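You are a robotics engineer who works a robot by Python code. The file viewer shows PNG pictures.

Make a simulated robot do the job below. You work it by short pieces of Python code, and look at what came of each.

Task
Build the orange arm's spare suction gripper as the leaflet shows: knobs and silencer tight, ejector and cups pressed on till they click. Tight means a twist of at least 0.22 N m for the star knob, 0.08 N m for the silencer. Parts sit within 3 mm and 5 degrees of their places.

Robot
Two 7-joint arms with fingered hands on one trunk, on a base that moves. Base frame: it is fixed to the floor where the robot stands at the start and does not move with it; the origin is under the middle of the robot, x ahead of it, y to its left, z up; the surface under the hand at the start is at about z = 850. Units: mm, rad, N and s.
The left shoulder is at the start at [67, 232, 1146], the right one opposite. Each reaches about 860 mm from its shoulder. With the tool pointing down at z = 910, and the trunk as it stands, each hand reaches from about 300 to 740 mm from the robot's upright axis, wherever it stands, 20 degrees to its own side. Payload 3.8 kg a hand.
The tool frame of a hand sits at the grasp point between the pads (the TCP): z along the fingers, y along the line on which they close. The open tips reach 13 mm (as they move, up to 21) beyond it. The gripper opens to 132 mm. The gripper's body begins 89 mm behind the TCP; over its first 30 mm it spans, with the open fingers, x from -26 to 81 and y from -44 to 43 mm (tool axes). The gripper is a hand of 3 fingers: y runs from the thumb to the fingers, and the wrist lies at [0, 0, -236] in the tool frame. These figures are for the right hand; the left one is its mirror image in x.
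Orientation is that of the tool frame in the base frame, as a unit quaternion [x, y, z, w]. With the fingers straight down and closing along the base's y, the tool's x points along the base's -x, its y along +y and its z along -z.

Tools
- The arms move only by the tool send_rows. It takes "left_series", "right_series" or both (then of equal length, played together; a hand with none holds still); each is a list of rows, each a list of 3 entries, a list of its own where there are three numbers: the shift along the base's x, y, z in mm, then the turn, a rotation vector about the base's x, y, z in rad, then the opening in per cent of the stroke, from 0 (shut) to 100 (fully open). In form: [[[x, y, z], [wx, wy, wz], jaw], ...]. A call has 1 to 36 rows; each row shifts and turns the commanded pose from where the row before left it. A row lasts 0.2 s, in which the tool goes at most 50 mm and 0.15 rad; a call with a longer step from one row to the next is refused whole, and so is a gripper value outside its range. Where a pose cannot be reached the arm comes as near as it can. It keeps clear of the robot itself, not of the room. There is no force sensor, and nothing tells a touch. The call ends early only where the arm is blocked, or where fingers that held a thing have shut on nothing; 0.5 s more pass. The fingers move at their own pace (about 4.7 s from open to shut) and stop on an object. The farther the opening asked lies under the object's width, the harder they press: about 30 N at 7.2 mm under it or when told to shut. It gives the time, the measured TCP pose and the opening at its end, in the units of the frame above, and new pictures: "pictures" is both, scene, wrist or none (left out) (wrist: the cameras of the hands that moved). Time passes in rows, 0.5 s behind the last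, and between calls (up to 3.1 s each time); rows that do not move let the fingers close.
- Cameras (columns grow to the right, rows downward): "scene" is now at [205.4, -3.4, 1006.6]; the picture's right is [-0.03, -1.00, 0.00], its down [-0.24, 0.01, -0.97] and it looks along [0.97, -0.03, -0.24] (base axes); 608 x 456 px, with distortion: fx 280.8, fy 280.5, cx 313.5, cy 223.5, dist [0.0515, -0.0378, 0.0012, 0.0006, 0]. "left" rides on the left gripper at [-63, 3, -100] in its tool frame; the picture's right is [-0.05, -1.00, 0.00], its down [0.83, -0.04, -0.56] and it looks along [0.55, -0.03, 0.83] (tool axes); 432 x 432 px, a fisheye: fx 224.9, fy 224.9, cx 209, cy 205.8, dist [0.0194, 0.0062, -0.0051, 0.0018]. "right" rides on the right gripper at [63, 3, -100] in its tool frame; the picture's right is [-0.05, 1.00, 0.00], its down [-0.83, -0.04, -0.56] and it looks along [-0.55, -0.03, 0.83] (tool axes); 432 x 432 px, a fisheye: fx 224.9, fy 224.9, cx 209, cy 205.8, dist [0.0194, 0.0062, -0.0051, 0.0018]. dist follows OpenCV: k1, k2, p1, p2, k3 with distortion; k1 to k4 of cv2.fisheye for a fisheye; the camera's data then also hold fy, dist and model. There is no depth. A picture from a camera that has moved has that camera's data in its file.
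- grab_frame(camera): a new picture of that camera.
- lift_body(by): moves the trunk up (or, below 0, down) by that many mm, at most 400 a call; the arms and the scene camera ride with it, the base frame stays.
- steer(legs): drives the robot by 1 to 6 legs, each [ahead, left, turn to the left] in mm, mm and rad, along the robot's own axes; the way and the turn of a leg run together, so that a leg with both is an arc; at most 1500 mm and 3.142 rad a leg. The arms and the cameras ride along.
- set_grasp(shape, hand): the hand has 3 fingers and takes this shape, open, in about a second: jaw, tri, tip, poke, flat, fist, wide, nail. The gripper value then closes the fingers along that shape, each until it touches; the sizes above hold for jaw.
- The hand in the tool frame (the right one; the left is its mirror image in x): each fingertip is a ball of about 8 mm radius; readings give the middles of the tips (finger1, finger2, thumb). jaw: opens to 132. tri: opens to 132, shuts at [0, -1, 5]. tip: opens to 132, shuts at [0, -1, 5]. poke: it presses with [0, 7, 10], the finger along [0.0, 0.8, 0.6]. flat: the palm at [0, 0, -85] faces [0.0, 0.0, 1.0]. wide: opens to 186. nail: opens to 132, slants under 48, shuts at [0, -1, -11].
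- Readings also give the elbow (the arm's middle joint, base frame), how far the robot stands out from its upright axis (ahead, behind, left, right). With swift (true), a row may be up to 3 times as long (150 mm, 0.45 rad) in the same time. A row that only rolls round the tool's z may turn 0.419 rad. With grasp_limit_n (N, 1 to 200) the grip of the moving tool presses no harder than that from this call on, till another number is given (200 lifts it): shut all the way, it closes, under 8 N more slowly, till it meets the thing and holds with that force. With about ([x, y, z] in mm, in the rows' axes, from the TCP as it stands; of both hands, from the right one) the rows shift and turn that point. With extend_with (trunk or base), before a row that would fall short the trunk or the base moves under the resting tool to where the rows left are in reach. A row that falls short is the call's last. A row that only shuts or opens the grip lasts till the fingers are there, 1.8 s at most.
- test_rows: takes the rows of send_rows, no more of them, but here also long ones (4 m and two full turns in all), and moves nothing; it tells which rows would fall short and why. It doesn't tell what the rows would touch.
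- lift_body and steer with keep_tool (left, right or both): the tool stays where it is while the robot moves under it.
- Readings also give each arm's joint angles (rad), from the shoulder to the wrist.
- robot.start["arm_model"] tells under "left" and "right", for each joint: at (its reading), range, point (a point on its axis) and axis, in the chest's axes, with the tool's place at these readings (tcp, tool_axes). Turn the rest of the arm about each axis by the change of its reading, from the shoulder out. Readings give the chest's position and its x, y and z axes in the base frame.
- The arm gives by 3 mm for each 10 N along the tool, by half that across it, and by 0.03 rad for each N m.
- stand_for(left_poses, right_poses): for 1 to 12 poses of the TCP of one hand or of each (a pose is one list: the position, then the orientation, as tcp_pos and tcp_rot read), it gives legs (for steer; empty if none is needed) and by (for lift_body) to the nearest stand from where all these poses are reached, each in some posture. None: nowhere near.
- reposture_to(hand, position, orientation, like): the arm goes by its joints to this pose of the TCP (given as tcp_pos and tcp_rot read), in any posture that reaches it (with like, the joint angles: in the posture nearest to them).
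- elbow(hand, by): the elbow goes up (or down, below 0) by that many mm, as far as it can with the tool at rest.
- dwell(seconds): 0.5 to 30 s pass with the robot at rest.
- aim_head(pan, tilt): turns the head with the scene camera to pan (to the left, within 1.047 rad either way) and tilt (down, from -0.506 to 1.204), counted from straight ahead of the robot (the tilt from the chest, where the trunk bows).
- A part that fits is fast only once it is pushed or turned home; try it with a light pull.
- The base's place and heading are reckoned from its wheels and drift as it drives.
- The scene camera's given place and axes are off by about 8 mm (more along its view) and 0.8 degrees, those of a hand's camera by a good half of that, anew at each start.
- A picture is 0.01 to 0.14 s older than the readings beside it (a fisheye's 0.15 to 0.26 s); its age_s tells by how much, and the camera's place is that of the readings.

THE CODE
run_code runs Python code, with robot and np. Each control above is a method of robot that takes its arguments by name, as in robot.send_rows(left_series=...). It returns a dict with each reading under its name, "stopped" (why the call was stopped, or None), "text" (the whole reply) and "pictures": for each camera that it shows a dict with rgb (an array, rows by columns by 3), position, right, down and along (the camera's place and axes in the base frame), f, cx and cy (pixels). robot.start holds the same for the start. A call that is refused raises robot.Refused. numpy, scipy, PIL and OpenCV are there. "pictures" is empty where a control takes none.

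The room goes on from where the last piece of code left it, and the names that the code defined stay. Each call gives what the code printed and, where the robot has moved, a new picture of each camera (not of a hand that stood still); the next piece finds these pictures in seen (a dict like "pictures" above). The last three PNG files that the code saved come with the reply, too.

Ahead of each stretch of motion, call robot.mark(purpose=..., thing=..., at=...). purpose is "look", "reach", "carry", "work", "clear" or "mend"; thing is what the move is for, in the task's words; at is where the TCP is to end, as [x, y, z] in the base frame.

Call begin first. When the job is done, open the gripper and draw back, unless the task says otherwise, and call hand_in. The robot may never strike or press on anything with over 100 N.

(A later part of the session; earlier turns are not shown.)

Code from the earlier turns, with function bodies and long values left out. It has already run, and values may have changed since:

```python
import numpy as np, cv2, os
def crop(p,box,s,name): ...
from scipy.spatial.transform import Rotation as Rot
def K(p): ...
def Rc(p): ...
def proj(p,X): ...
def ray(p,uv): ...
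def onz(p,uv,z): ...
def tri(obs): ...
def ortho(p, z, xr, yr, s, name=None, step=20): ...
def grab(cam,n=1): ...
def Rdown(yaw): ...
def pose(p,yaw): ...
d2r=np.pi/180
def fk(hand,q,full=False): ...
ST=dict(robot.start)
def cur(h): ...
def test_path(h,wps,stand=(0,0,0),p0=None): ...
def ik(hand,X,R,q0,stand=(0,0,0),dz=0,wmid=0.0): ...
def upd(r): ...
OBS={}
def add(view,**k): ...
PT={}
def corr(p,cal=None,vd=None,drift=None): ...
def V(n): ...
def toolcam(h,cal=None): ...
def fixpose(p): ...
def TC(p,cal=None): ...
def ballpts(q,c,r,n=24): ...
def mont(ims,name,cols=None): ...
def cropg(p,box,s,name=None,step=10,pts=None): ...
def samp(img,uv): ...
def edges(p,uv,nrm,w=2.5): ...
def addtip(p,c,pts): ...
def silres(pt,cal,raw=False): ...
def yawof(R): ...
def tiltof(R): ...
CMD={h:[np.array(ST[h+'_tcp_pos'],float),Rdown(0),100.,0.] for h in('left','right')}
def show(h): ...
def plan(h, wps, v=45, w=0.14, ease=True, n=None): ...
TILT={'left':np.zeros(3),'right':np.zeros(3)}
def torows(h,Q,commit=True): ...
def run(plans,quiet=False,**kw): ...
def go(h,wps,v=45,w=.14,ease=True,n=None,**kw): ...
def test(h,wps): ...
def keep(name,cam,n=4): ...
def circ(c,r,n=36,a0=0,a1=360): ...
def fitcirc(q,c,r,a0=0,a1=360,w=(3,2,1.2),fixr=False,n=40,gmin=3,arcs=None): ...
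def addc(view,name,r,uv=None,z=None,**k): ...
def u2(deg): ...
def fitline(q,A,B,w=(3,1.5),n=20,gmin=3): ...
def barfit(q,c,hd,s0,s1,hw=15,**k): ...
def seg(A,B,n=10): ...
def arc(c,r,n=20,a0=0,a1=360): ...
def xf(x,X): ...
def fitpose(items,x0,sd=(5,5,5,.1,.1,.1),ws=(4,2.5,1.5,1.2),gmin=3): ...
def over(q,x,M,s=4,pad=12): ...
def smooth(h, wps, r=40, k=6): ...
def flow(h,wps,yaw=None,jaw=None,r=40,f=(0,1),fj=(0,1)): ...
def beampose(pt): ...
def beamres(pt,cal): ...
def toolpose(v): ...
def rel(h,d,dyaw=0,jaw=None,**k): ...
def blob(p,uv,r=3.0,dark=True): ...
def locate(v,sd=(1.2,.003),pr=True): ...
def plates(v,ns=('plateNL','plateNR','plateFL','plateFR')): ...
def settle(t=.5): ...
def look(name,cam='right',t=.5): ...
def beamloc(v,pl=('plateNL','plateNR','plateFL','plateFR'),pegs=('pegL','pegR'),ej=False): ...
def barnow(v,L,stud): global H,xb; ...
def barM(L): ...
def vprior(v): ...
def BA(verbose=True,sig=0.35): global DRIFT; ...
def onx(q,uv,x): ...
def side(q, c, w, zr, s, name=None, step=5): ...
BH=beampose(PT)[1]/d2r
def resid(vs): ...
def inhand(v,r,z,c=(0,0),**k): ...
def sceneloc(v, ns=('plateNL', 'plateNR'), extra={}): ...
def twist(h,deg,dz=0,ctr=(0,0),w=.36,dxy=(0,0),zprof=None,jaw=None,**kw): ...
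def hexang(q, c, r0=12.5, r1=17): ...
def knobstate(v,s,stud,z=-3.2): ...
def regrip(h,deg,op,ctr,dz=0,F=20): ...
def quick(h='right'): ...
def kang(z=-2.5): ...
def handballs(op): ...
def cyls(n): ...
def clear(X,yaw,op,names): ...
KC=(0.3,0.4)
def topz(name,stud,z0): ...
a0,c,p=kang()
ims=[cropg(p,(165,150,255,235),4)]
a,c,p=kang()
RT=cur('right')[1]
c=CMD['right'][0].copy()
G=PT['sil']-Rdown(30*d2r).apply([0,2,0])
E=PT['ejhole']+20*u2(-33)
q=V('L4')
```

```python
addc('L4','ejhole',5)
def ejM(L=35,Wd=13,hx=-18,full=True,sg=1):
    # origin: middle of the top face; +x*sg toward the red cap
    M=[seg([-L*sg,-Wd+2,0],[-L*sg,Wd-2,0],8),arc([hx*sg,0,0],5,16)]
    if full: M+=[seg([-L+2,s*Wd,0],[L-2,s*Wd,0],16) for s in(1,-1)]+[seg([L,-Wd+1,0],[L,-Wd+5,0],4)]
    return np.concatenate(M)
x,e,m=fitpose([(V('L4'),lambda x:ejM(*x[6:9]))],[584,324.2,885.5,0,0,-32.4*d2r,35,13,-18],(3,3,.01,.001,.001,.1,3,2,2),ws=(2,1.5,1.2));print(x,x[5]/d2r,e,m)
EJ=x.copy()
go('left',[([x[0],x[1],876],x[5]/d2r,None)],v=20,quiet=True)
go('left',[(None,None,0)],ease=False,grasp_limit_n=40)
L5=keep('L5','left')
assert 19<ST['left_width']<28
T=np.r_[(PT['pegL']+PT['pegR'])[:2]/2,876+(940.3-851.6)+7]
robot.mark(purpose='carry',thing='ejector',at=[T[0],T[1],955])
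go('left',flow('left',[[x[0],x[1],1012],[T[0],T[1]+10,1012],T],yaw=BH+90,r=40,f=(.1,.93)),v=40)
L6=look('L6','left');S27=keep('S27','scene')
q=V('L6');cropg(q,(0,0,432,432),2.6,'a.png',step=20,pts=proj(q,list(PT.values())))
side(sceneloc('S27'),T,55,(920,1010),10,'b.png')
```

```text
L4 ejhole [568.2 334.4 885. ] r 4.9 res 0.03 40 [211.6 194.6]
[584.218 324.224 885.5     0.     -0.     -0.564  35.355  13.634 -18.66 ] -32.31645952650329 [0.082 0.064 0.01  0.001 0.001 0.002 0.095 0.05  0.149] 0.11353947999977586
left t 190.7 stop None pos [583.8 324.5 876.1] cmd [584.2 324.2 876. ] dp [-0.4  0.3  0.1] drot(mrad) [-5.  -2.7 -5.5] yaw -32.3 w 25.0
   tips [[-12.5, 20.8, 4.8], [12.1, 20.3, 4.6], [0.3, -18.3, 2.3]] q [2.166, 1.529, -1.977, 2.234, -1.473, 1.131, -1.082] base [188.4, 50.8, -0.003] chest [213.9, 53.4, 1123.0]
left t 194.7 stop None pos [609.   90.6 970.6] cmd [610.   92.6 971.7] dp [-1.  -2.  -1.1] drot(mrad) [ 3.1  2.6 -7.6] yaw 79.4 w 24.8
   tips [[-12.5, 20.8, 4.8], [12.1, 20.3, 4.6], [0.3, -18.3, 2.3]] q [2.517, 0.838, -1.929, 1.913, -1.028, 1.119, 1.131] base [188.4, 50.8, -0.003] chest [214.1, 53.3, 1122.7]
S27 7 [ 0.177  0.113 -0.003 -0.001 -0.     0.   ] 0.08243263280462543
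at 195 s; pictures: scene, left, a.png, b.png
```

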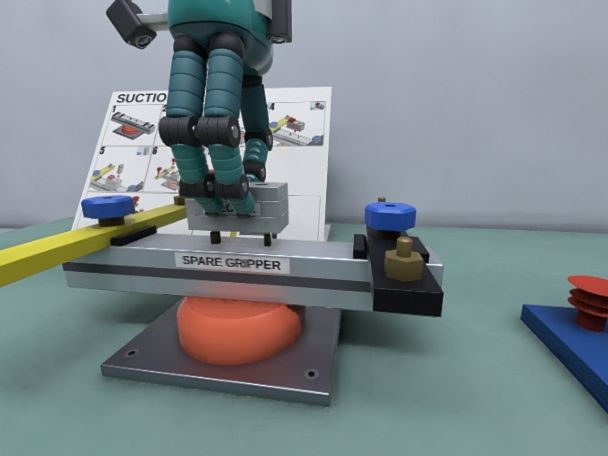

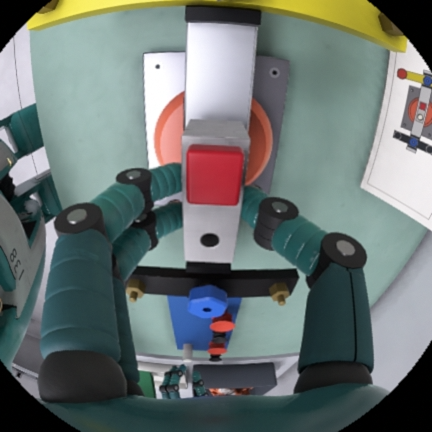

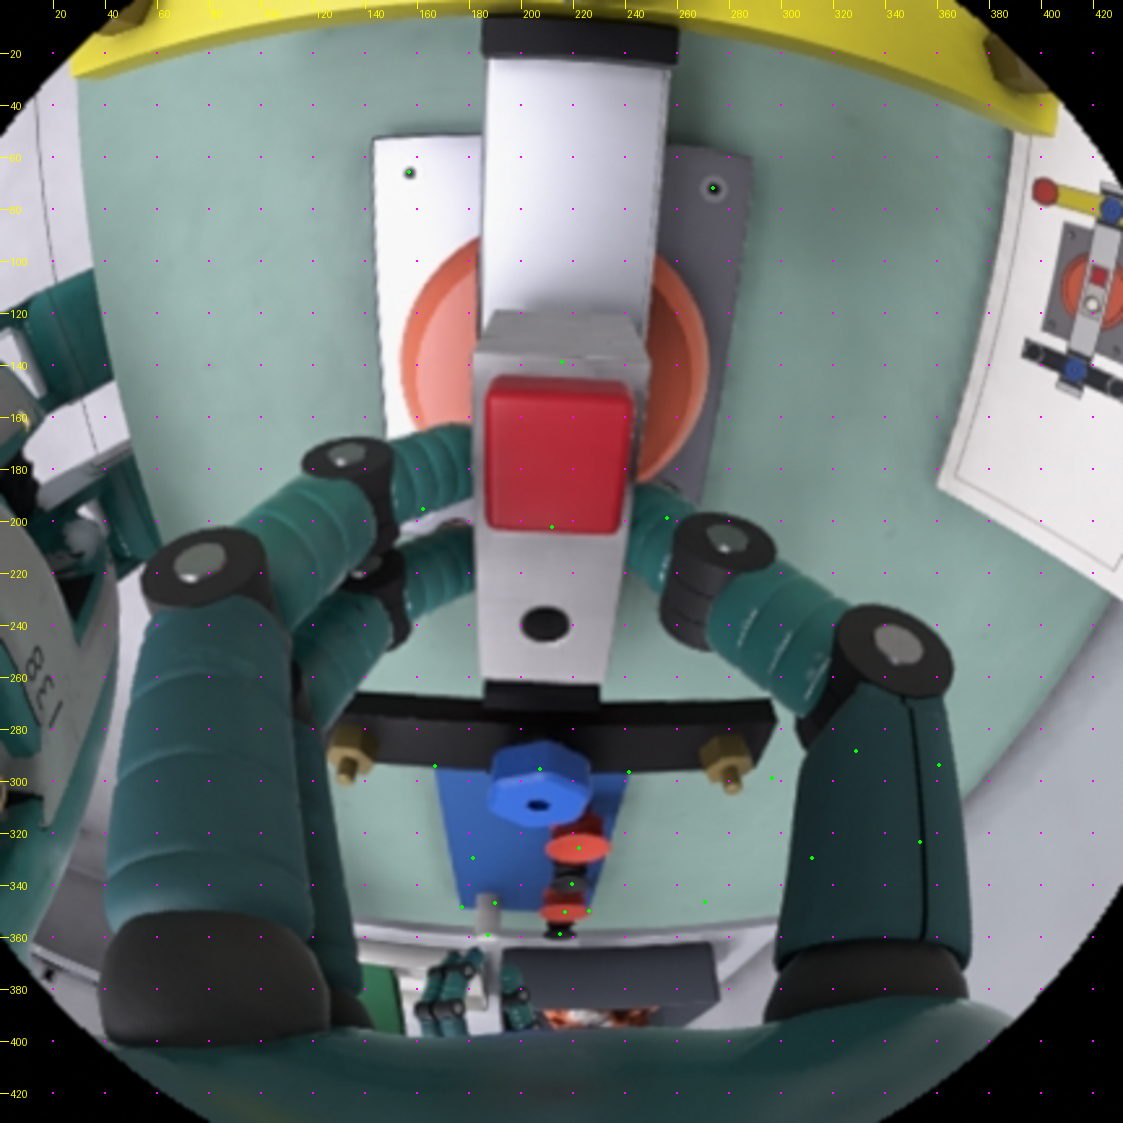

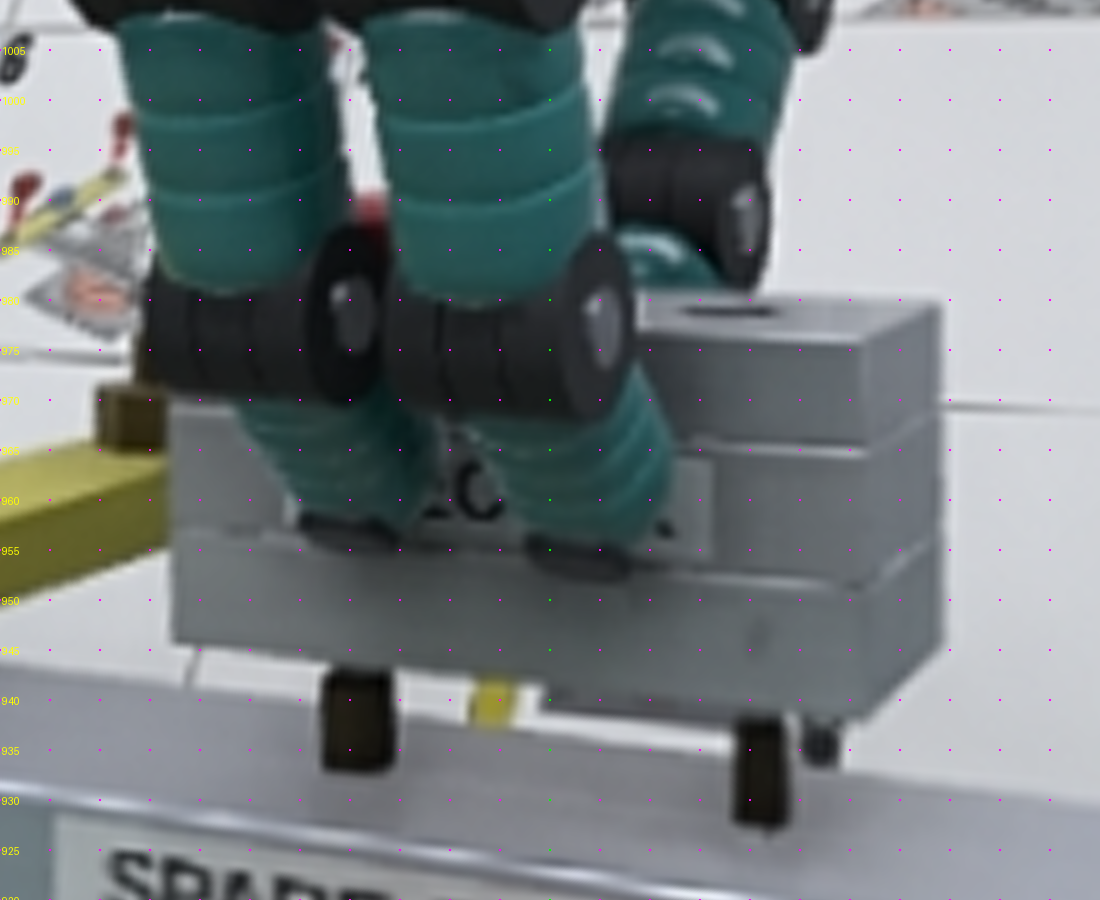

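```python
plates('L6',('plateNL','plateFL'));addc('L6','red1',20,w=(1.5,1))
addc('R33','sil',11);addc('R33','red2',20);addc('R33','blk1',15,arcs=[(-70,150)],w=(2,1.2))
for v in('R18','R19','R27','R28','R29','R9'):
    for k in [k for k in OBS if k[0]==v]: del OBS[k]
BA(['sil','red1','red2','blk1','blk2','pegL','pegR','ejhole']);BH=beampose(PT)[1]/d2r;print(BH);resid(['L4','L6','R33'])
L_,W2,H_=35.2,13.3,34
def ejL(x): 
    L,W,H=x[6:9]
    return np.concatenate([seg([-L,-W+2,0],[-L,W-2,0],8),arc([-18.6,0,0],5,16),seg([-L+2,W,0],[-2,W,0],10),seg([-L+2,-W,0],[-2,-W,0],10),seg([12,W,0],[L-2,W,0],8),seg([20,-W,0],[L-2,-W,0],6),seg([L,-W+2,-H],[L,W-2,-H],8),seg([L,-W+2,0],[L,W-2,0],8)])
def ejS(x):
    L,W,H=x[6:9]
    return np.concatenate([seg([L-1,W,-H],[L-17,W,-H],6),seg([6,W,-H],[-3,W,-H],5),seg([L,W,-H+1],[L,W,-H+12],6),seg([-L,-W,-2],[-L,-W,-H+2],10),seg([-L,-W+2,-H],[-L,W-4,-H],6),seg([-L+2,-W,0],[-L+17,-W,0],6),seg([-L+2,W,0],[-L+17,W,0],6)])
qS=sceneloc('S27');qL=V('L6')
x,e,m=fitpose([(qL,ejL),(qS,ejS)],[609,91,980,0,0,(BH+90)*d2r,35.2,13.3,34],(3,3,3,.05,.05,.1,.5,.5,1),ws=(3,2,1.5,1.2));print(x,e,m)
Re=Rot.from_rotvec(x[3:6]);print('ypr',Re.as_euler('ZYX',degrees=True),'up',Re.as_matrix()[:,2])
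Sk=xf(x,np.array([[22,0,-x[8]],[-22,0,-x[8]]]));print(Sk,PT['pegL']-Sk[0],PT['pegR']-Sk[1]);EX=x
barfit(qL,np.r_[beampose(PT)[0],931],BH+90,40,85,hw=20,w=(2,1.2))
mont([over(qL,x,ejL,5),over(qS,x,ejS,6)],'a.png')
```

```text
L6 vd [-0.3   0.44  0.22] [0.4 0.2 0.1] {'plateNL': 0.1, 'plateFL': 0.0}
L6 red1 [ 586.6 -189.6  901.9] r 20.5 res 0.29 38 [221.8 326.2]
R33 sil [ 492.2 -352.6  904.4] r 11.06 res 0.1 39 [211.5 173.1]
R33 red2 [ 563.9 -305.2  901.5] r 19.94 res 0.14 40 [221.6 260.4]
R33 blk1 [ 574.7 -246.8  901.8] r 15.13 res 0.26 39 [266.2 283.7]
scene [ 7.92  4.27 -3.32] [-6.7 -6.4 -1.6] sd [0.9 1.2 0.8] [3.3 2.3 2. ]
left [-1.84 -1.33  3.45] [-1.8 -1.8  2.5] sd [0.4 0.4 0.5] [2.  2.2 1.6]
right [ 1.92  2.79 -3.62] [ 6.  -4.4 -8.4] sd [0.2 0.3 0.5] [1.3 1.1 1.1]
drift [-1.197  1.668 -0.002] cost 52.99071282341613 265
red1 [ 587.3 -188.   902. ] [0.4 0.4 0.6] {}
red2 [ 564.9 -306.1  901.8] [0.5 0.4 0.8] {}
blk1 [ 576.4 -247.1  901.8] [0.5 0.4 0.7] {}
blk2 [ 553.7 -365.1  901.6] [0.6 0.6 0.8] {}
pegL [614.2 114.5 940.5] [0.2 0.3 0.6] {}
pegR [606.   71.2 940.5] [0.2 0.3 0.6] {}
ejhole [568.5 334.7 885.2] [0.4 0.4 0.8] {}
sil [ 492.8 -353.5  904.7] [0.5 0.5 0.9] {}
-10.658833848091096
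L4 [-1.156  1.523  1.231] [-4.004 -3.911 -2.268]
L6 [-0.898 -1.426 -0.65 ] [ 2.852  1.978 -7.184]
R33 [-0.3   -0.422  0.531] [-2.662  3.723 -5.138]
S27 7 [ 0.152  0.132  0.004 -0.001 -0.     0.   ] 0.08272434316472754
[608.209  92.295 980.189  -0.019  -0.019   1.381  35.842  13.731  34.244] [0.043 0.056 0.086 0.005 0.005 0.002 0.053 0.043 0.137] 0.1551418907261023
ypr [79.121 -0.138 -1.449] up [-0.025  0.002  1.   ]
[[613.227 113.817 946.009]
 [604.923  70.608 945.903]] [ 0.944  0.644 -5.546] [ 1.069  0.64  -5.435]
width 38.77 38.72 heading 79.18 off -0.57 -0.7
at 195 s; pictures: a.png
```

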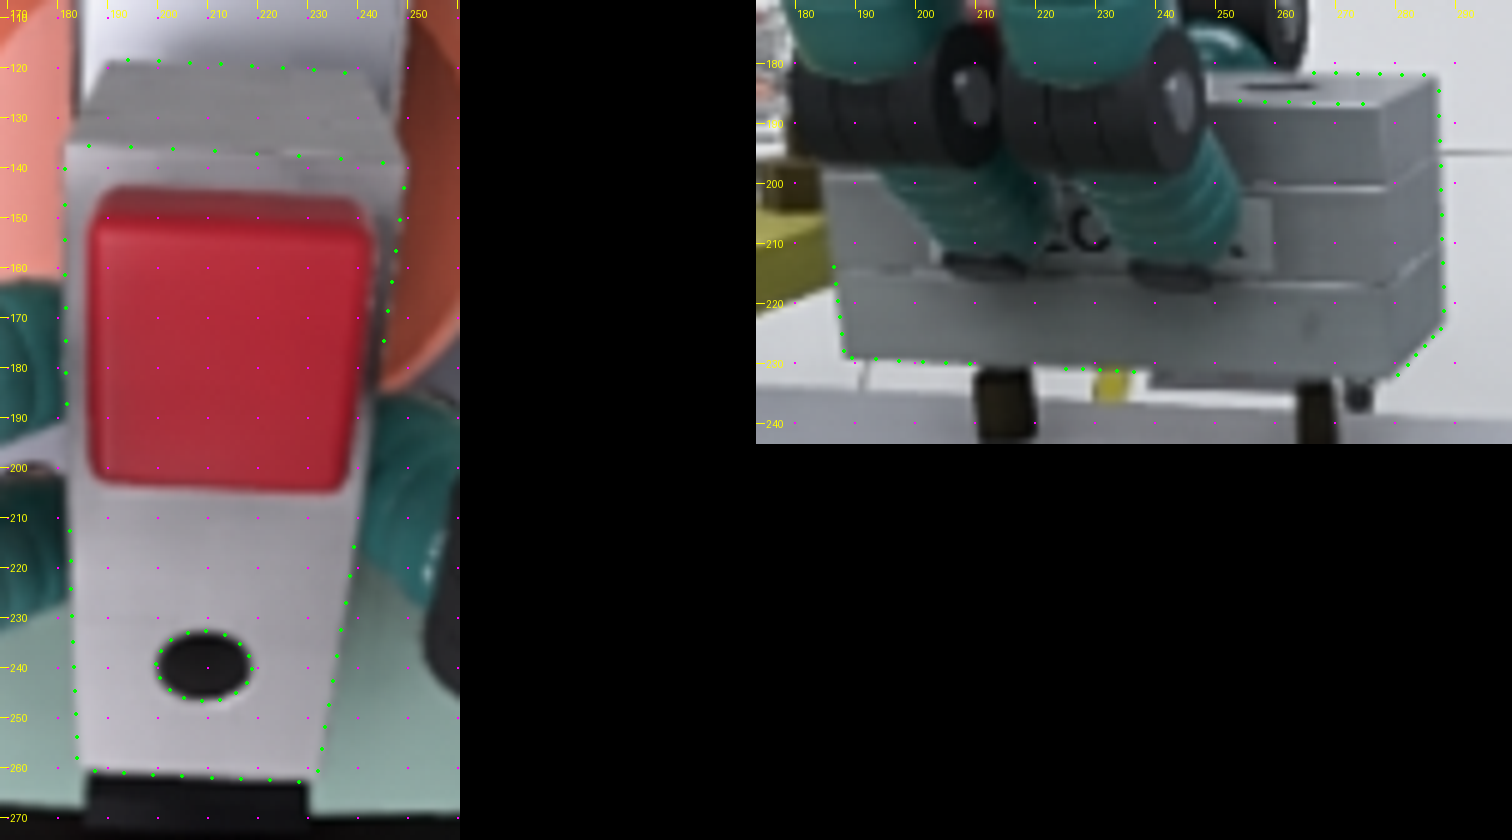

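```python
c=CMD['left'][0].copy();TILT['left']=0.018*u2(BH+90)
go('left',[(c+[1.45,.55,-3.5],CMD['left'][3]/d2r+.25,None)],v=4,quiet=True)
robot.mark(purpose='work',thing='ejector',at=[611,93,955])
rel('left',[0,0,-12.5],v=3)
def ejnow(lv,sv,x0):
    look(lv,'left');keep(sv,'scene');plates(lv,('plateNL','plateFL'));resid([lv]);qS=sceneloc(sv);qL=V(lv)
    tp,tR=toolpose(lv);tp6,tR6=toolpose('L6');x0=np.array(x0);x0[:3]=tp+tR.apply(tR6.inv().apply(EX[:3]-tp6))
    x,e,m=fitpose([(qL,ejL),(qS,ejS)],x0,(3,3,3,.05,.05,.1,.01,.01,.01),ws=(3,2,1.5,1.2));Re=Rot.from_rotvec(x[3:6]);print(x[:3],m,'ypr',Re.as_euler('ZYX',degrees=True),'in hand',tR.inv().apply(x[:3]-tp))
    Sk=xf(x,np.array([[22,0,-x[8]],[-22,0,-x[8]]]));print(Sk,PT['pegL']-Sk[0],PT['pegR']-Sk[1])
    cropg(qS,(160,160,310,280),8,'a.png');return x
x=ejnow('L7','S28',EX)
```

```text
left t 197.8 stop None pos [609.9  93.9 963.9] cmd [611.5  93.2 955.7] dp [-1.6  0.7  8.2] drot(mrad) [-3.9 -7.7 -6.3] yaw 79.6 w 25.6
   tips [[-12.0, 20.1, 3.7], [12.0, 20.3, 3.9], [0.3, -18.3, 2.3]] q [2.498, 0.838, -1.932, 1.904, -1.033, 1.114, 1.127] base [188.4, 50.8, -0.003] chest [214.0, 50.9, 1122.4]
L7 vd [-0.09 -0.66  0.7 ] [-0.1 -0.  -0. ] {'plateNL': 0.1, 'plateFL': 0.1}
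L7 [-1.464  0.082  8.795] [-4.043 -7.71  -6.31 ]
S28 7 [ 0.456  0.098 -0.076 -0.001  0.     0.   ] 0.5839621236615926
[608.838  94.472 975.071] 0.20799717549491892 ypr [79.521 -0.4   -1.952] in hand [ -0.963   1.486 -10.564]
[[614.03  116.127 941.003]
 [606.027  72.862 940.695]] [ 0.141 -1.666 -0.539] [-0.035 -1.614 -0.227]
at 198 s; pictures: scene, left, a.png
```

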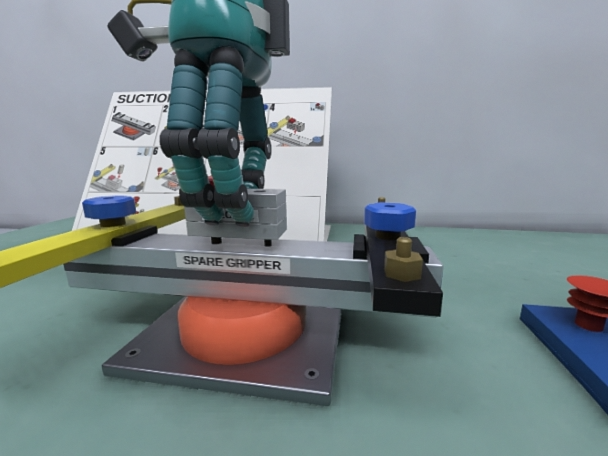

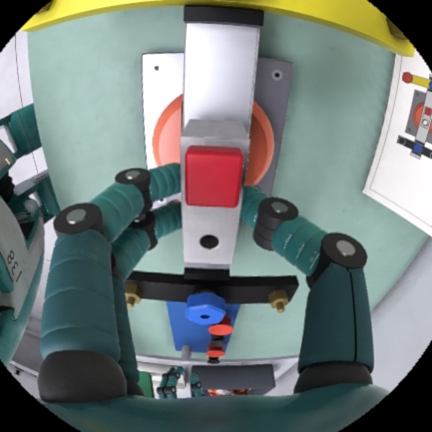

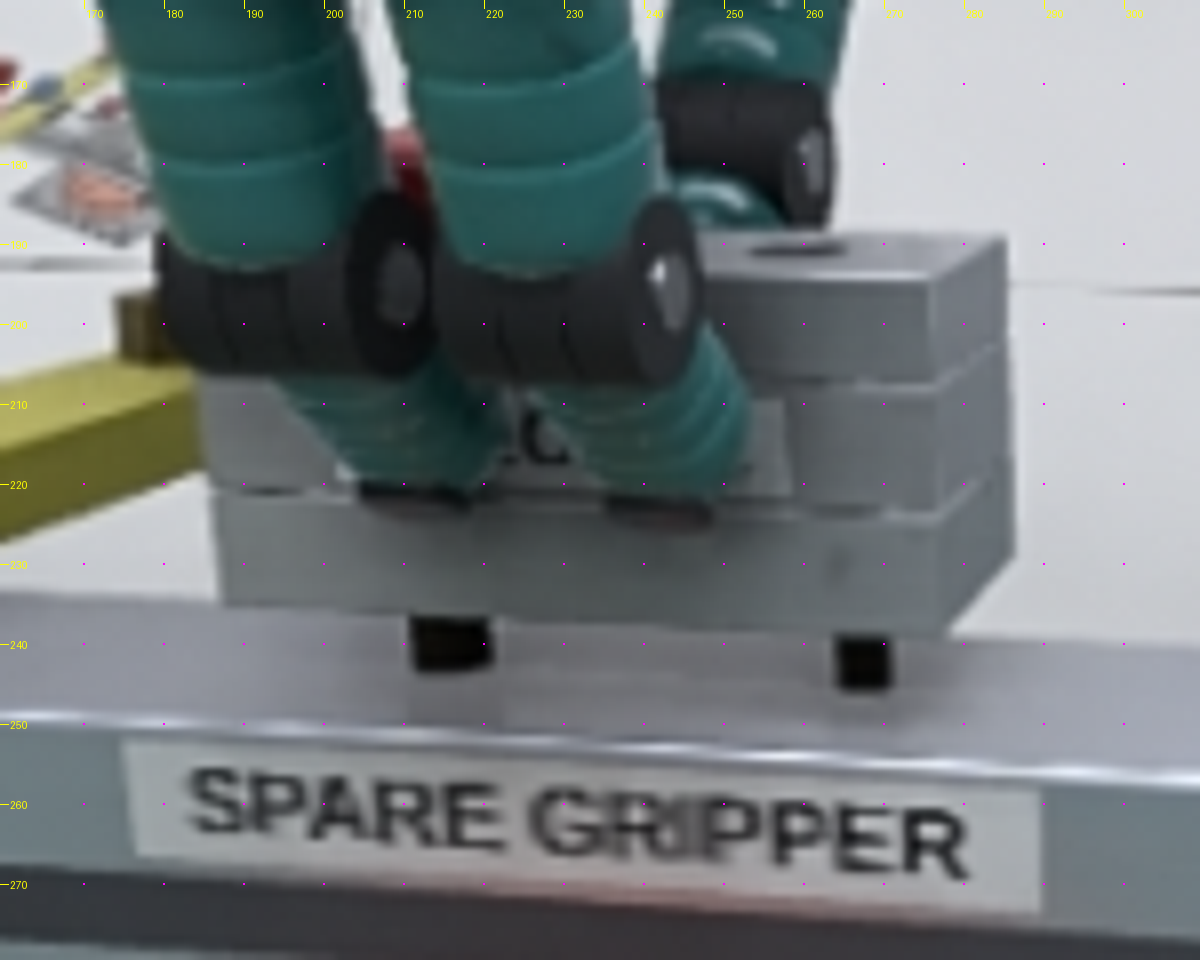

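```python
c=CMD['left'][0].copy()
robot.mark(purpose='mend',thing='ejector',at=[611,91.5,964])
go('left',[(c+[0,0,9.5],None,None),(c+[-.2,-1.6,10.5],None,None)],v=4)
x=ejnow('L8','S29',EX)
```

```text
left t 199.6 stop None pos [610.2  90.2 968.1] cmd [611.3  91.6 966.2] dp [-1.1 -1.4  1.9] drot(mrad) [-0.6 -2.3 -6.3] yaw 79.6 w 25.4
   tips [[-11.7, 20.5, 4.3], [11.5, 20.5, 5.4], [0.3, -18.3, 2.3]] q [2.503, 0.834, -1.925, 1.901, -1.023, 1.124, 1.127] base [188.4, 50.8, -0.003] chest [215.1, 53.1, 1122.2]
L8 vd [-1.    0.36 -0.2 ] [0.2 0.7 0.2] {'plateNL': 0.0, 'plateFL': 0.1}
L8 [-1.882 -0.899  1.7  ] [-0.405 -1.59  -6.119]
S29 7 [ 0.136  0.13   0.006 -0.001 -0.     0.   ] 0.08239728154273962
[608.156  91.795 977.278] 0.1668418935338413 ypr [79.636 -0.15  -1.   ] in hand [-0.884  1.582 -9.353]
[[612.718 113.416 943.097]
 [604.803  70.134 942.982]] [ 1.453  1.045 -2.634] [ 1.19   1.114 -2.514]
at 200 s; pictures: scene, a.png
```

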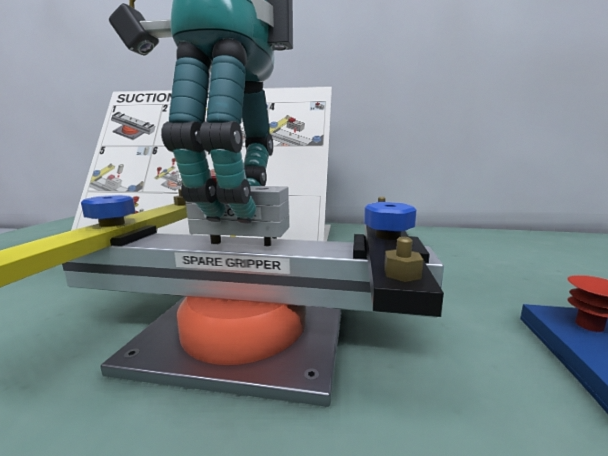

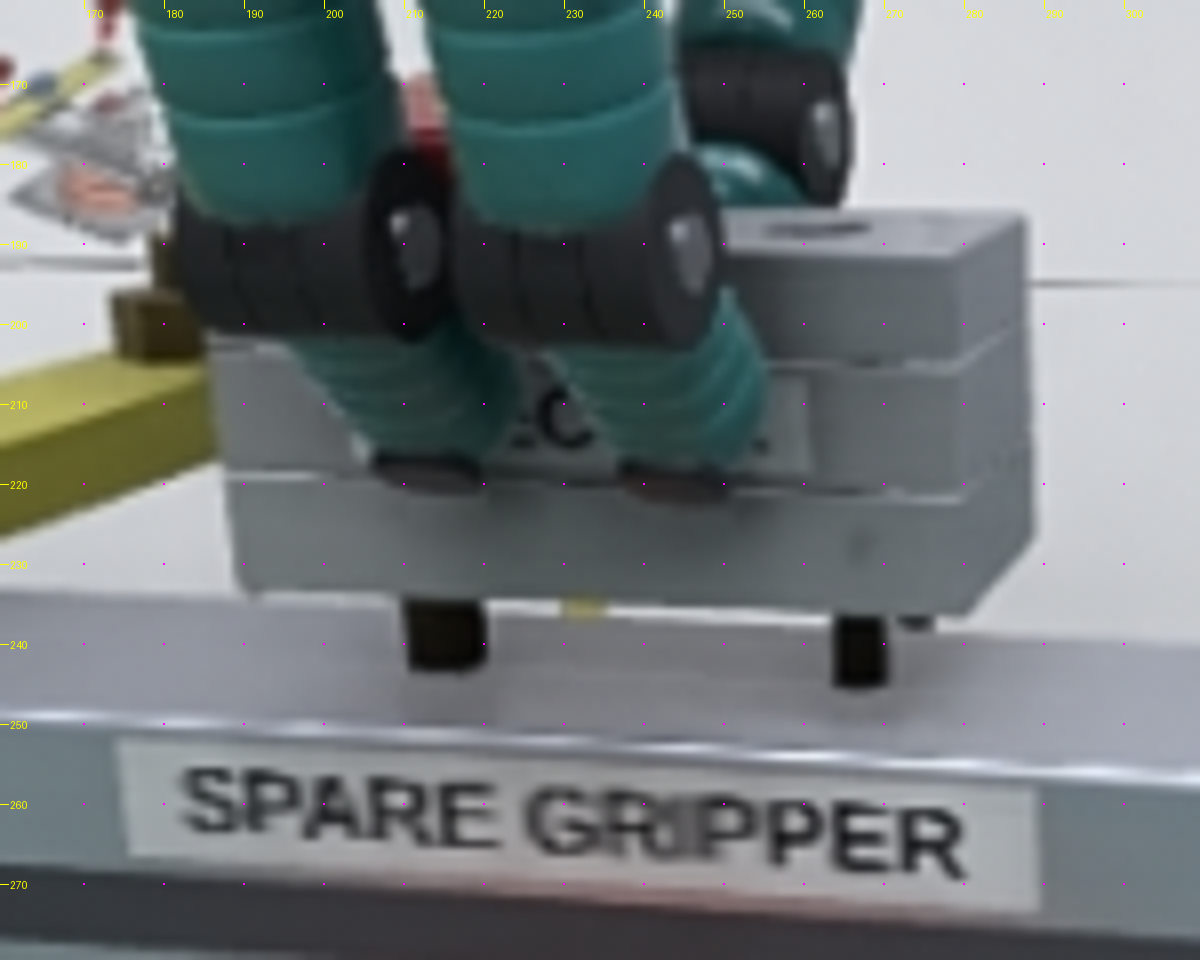

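```python
c=CMD['left'][0].copy()
go('left',[(c+[.9,.6,-1],CMD['left'][3]/d2r-.2,None),(c+[.9,.6,-3.6],None,None)],v=1.5)
x=ejnow('L9','S30',EX)
```

```text
left t 201.4 stop None pos [612.1  92.4 963.6] cmd [612.2  92.2 962.6] dp [-0.1  0.2  1. ] drot(mrad) [-0.5 -2.3 -2.8] yaw 79.4 w 25.4
   tips [[-11.7, 20.5, 4.3], [11.5, 20.5, 5.4], [0.3, -18.3, 2.3]] q [2.494, 0.834, -1.929, 1.901, -1.031, 1.117, 1.126] base [188.4, 50.8, -0.003] chest [215.0, 53.1, 1122.2]
L9 vd [-1.05 -0.22 -0.09] [-0.2  0.7 -0.2] {'plateNL': 0.1, 'plateFL': 0.1}
L9 [-1.226  0.116  0.606] [-0.68  -1.618 -3.005]
S30 7 [ 0.133  0.128  0.012 -0.001 -0.     0.   ] 0.08633787412441052
[609.692  93.381 972.504] 0.19953961623734406 ypr [79.609 -0.161 -1.789] in hand [-0.848  1.595 -9.273]
[[614.729 114.922 938.339]
 [606.792  71.644 938.215]] [-0.558 -0.461  2.124] [-0.8   -0.396  2.253]
at 202 s; pictures: scene, left, a.png
```

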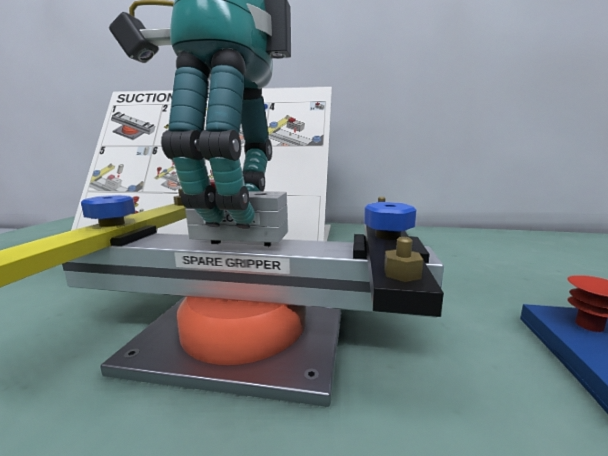

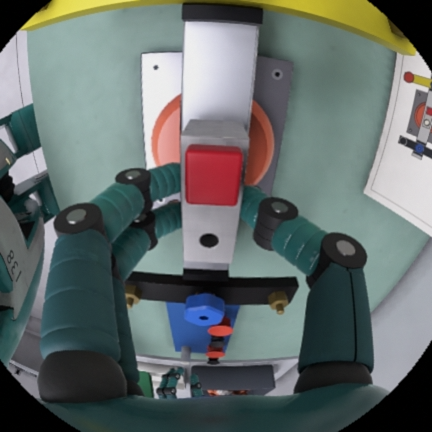

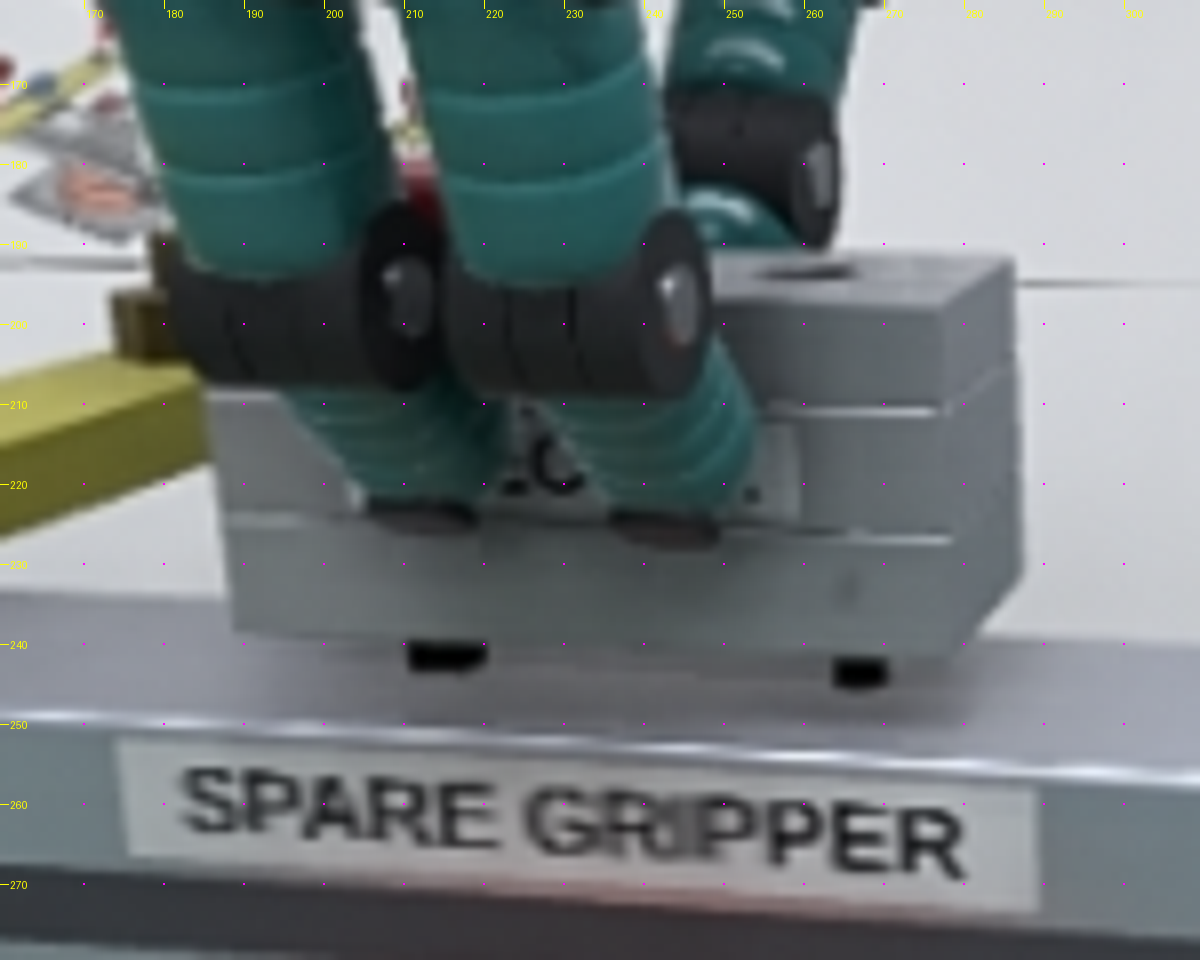

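```python
c=CMD['left'][0].copy()
robot.mark(purpose='work',thing='ejector',at=[611,92,955])
go('left',[(c+[-.4,-.3,-3],None,None),(c+[-.4,-.3,-16],None,None)],v=2.5)
x=ejnow('L10','S31',EX)
```

```text
left t 203.9 stop None pos [611.   92.3 954.2] cmd [611.8  91.9 946.6] dp [-0.8  0.4  7.6] drot(mrad) [-4.9 -3.3 -2.8] yaw 79.4 w 25.7
   tips [[-11.8, 21.9, 4.6], [11.5, 20.5, 5.4], [0.3, -18.3, 2.3]] q [2.485, 0.822, -1.948, 1.902, -1.04, 1.089, 1.127] base [188.4, 50.9, -0.003] chest [213.8, 51.9, 1121.3]
L10 vd [-0.16 -0.61  0.57] [-0.1  0.   0.4] {'plateNL': 0.1, 'plateFL': 0.1}
L10 [-0.836 -0.173  8.174] [-4.987 -3.306 -2.396]
S31 7 [ 0.351 -0.027 -0.027 -0.001  0.    -0.   ] 0.09023116007080034
[609.896  92.738 965.063] 0.22273110408516694 ypr [79.802 -0.149 -1.029] in hand [ -0.795   1.366 -10.275]
[[614.412 114.369 930.881]
 [606.622  71.065 930.767]] [-0.241  0.092  9.582] [-0.629  0.183  9.701]
at 204 s; pictures: scene, left, a.png
```

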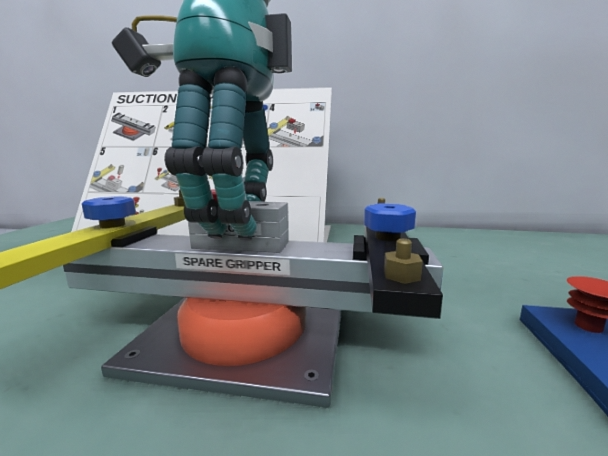

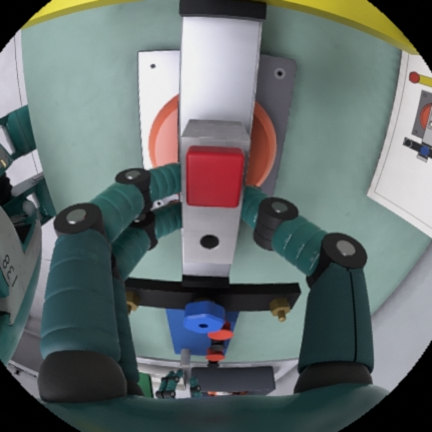

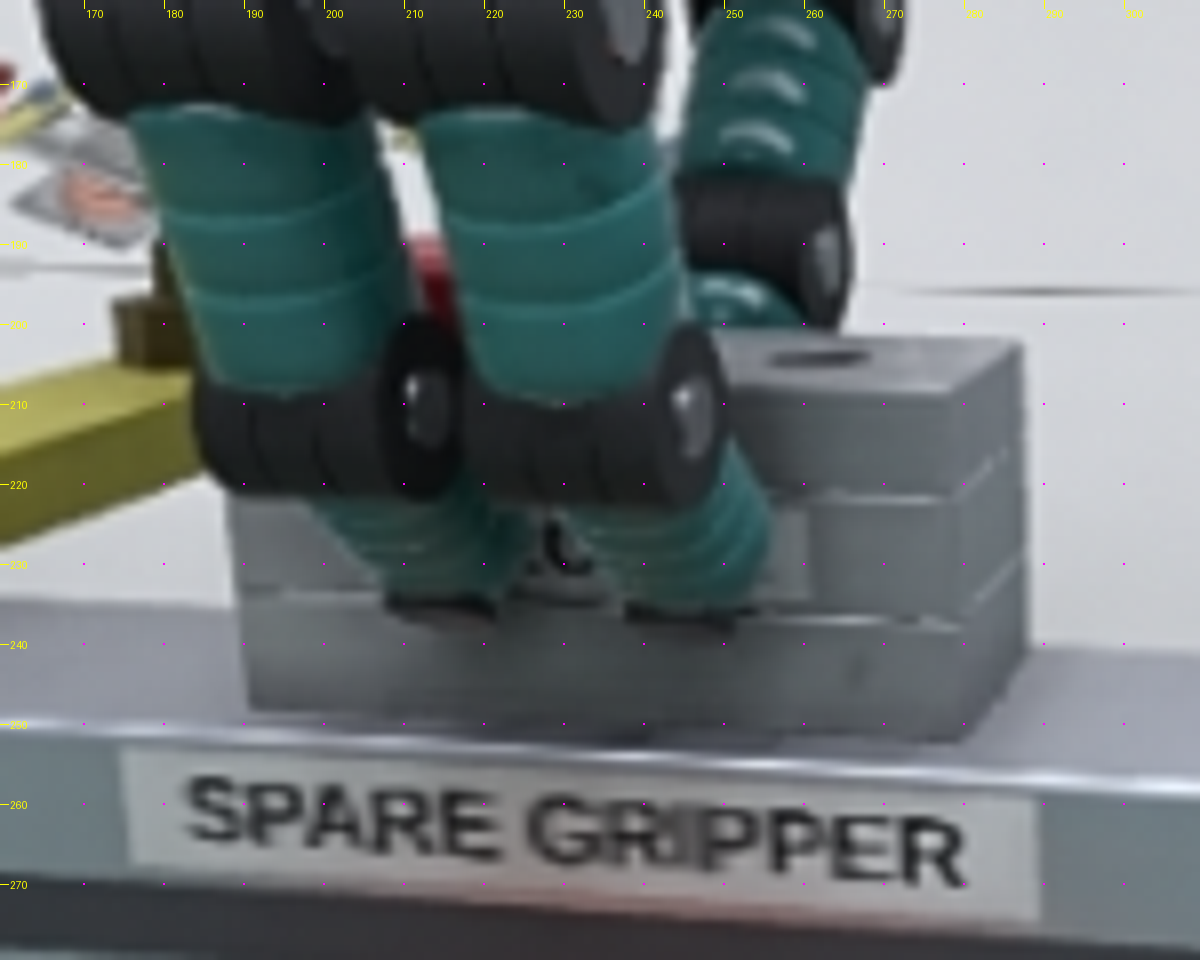

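```python
c=CMD['left'][0].copy()
go('left',[([c[0],c[1],958.3],None,None)],v=4)
x=ejnow('L11','S32',EX)
```

```text
left t 205.6 stop None pos [611.   92.2 955.7] cmd [611.8  91.9 958.3] dp [-0.8  0.3 -2.6] drot(mrad) [ 2.5  0.2 -5.7] yaw 79.4 w 25.2
   tips [[-12.2, 20.8, 5.4], [11.5, 20.5, 5.4], [0.3, -18.3, 2.3]] q [2.489, 0.824, -1.944, 1.901, -1.035, 1.098, 1.127] base [188.4, 50.8, -0.003] chest [214.0, 52.2, 1122.2]
L11 vd [-0.25 -0.44  0.52] [-0.   0.1  0.3] {'plateNL': 0.1, 'plateFL': 0.1}
L11 [-1.028 -0.099 -1.979] [-0.561 -2.217 -2.47 ]
S32 7 [-0.044  0.039  0.043 -0.002 -0.     0.   ] 0.15284376762082275
[609.735  92.826 965.358] 0.23837167587998465 ypr [79.499 -0.25  -0.889] in hand [-0.857  1.338 -9.018]
[[614.294 114.507 931.215]
 [606.275  71.245 931.022]] [-0.123 -0.046  9.249] [-0.283  0.003  9.446]
at 206 s; pictures: scene, a.png
```

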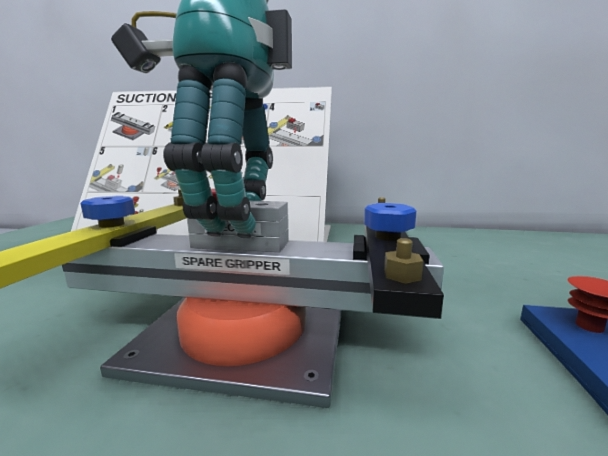

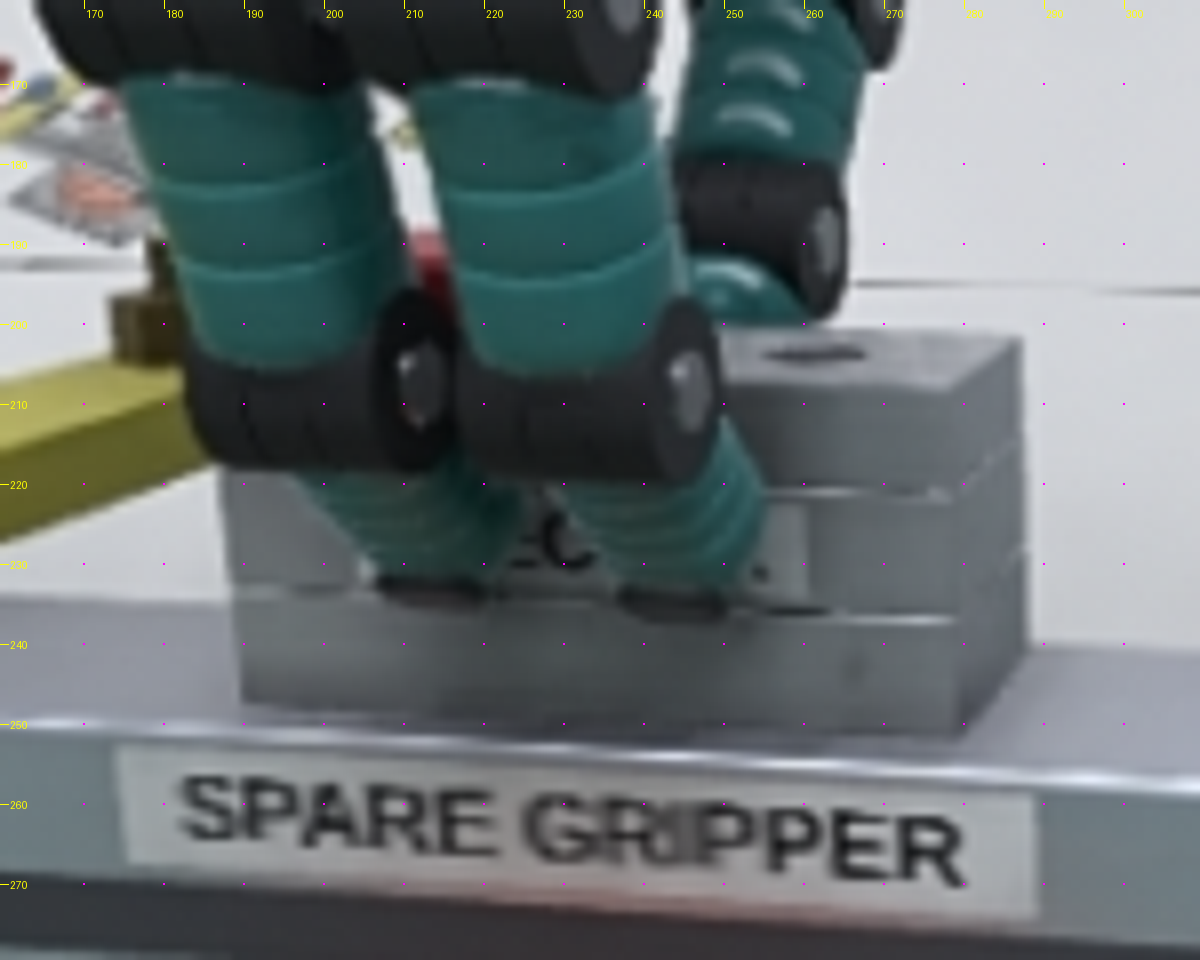

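```python
EH=xf(x,np.array([[-18.6,0,0]]))[0];print(EH)
c=CMD['left'][0].copy()
robot.mark(purpose='clear',thing='ejector',at=[660,420,1040])
go('left',[(None,None,36)],ease=False,quiet=True)
TILT['left']=np.zeros(3)
go('left',flow('left',[c+[0,0,70],[660,420,1040]],r=35),quiet=True)
G=PT['sil']-Rdown(30*d2r).apply([0,2.0,0])+[.2,.3,0]
robot.mark(purpose='reach',thing='silencer',at=[G[0],G[1],896])
go('right',[([G[0],G[1],915],None,None),([G[0],G[1],896],None,None)],v=20,quiet=True)
R34=keep('R34','right');kc,W_=inhand('R34',11,-8.6,(0,2));assert np.hypot(kc[0],kc[1]-2)<2.5
go('right',[(None,None,0)],ease=False,grasp_limit_n=15)
R35=look('R35');inhand('R35',11,-8.6,(0,2))
mont([cropg(p,(150,130,270,250),5) for p in(R34,R35)],'a.png')
```

```text
[606.345  74.538 965.277]
R34 in hand [-0.45  2.8  -8.6 ] r 11.07 res 0.06 world [ 491.74 -353.62  905.  ]
right t 213.0 stop None pos [ 492.9 -356.2  896.6] cmd [ 494.  -354.9  896. ] dp [-1.1 -1.3  0.6] drot(mrad) [-3.5  5.3 -4.1] yaw 30.0 w 13.6
   tips [[12.1, 14.8, 5.6], [-11.6, 14.9, 4.8], [-0.2, -14.2, 4.3]] q [2.159, 2.128, -1.967, 2.358, 1.639, -1.332, -1.475] base [188.4, 50.8, -0.003] chest [215.5, 52.4, 1120.5]
R35 in hand [-0.02  1.91 -8.6 ] r 11.08 res 0.09 world [ 491.91 -354.5   905.2 ]
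at 214 s; pictures: scene, right, left, a.png
```

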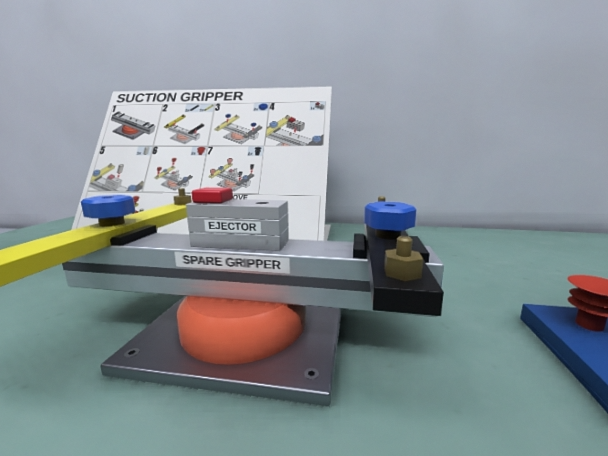

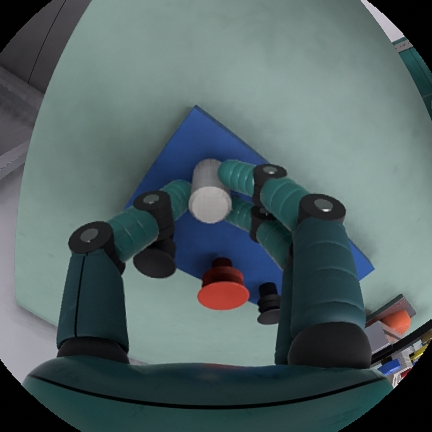

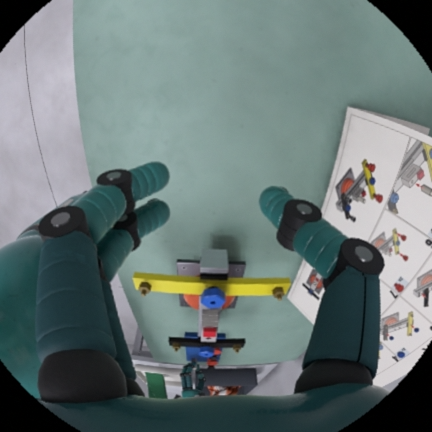

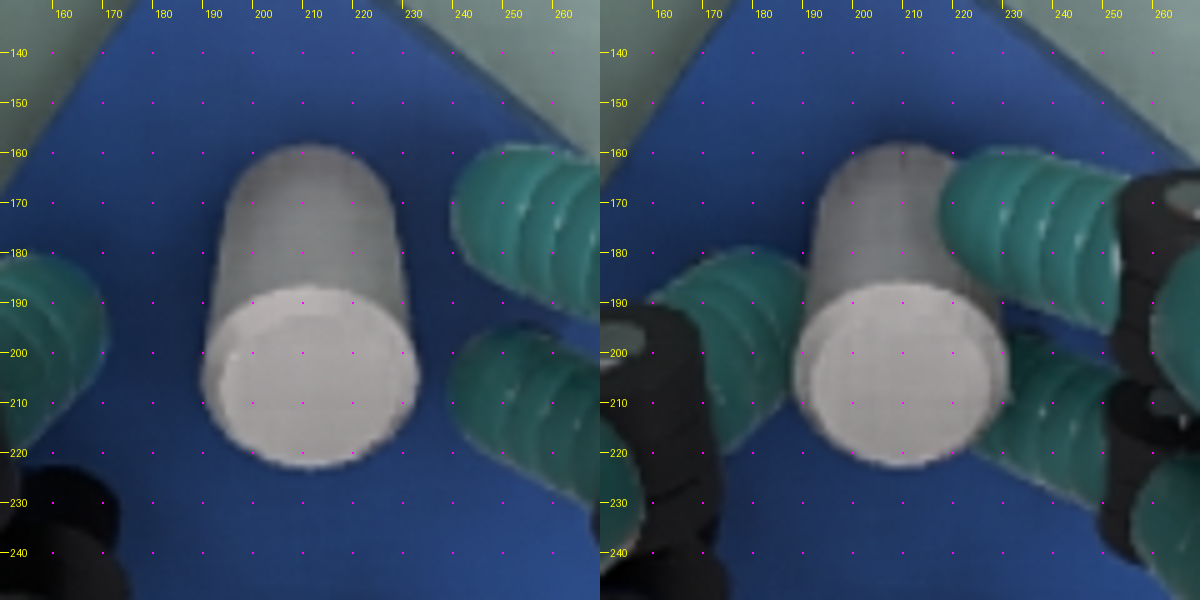

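```python
c=CMD['right'][0].copy();SC=(0,1.9)
T=np.r_[EH[:2]+[.2,0],1013]-Rdown(155*d2r).apply([*SC,0])
robot.mark(purpose='carry',thing='silencer',at=[T[0],T[1],999])
Q=np.r_[[np.r_[c+[0,0,d],CMD['right'][3],0] for d in(3,9,18)]]
sv=list(CMD['right']);CMD['right']=[c+[0,0,18]]+sv[1:]
Q=np.r_[Q,plan('right',flow('right',[c+[0,0,70],[550,-150,1040],T+[-6,-20,25],T],yaw=155,r=30,f=(.02,.96)))];CMD['right']=sv
run({'right':Q})
R36=look('R36');S33=keep('S33','scene');L12=keep('L12','left')
q=V('R36');cropg(q,(0,0,432,432),2.6,'a.png',step=20,pts=proj(q,list(PT.values())+[EH]))
mont([side(sceneloc('S33'),EH,35,(950,1040),9),cropg(R36,(160,120,260,240),6.7)],'b.png')
```

```text
right t 218.4 stop None pos [ 608.4   74.2 1012.7] cmd [ 607.3   76.3 1013. ] dp [ 1.1 -2.1 -0.3] drot(mrad) [-5.4  3.3 -1.2] yaw 155.0 w 14.0
   tips [[12.2, 13.7, 4.6], [-11.6, 14.9, 4.8], [-0.2, -14.2, 4.3]] q [2.328, 0.709, -1.531, 1.728, 2.011, -1.431, -2.815] base [188.4, 50.8, -0.003] chest [214.6, 51.6, 1123.2]
S33 7 [ 0.448  0.054 -0.036 -0.001  0.001 -0.   ] 0.21914337216711033
at 219 s; pictures: scene, right, a.png, b.png
```

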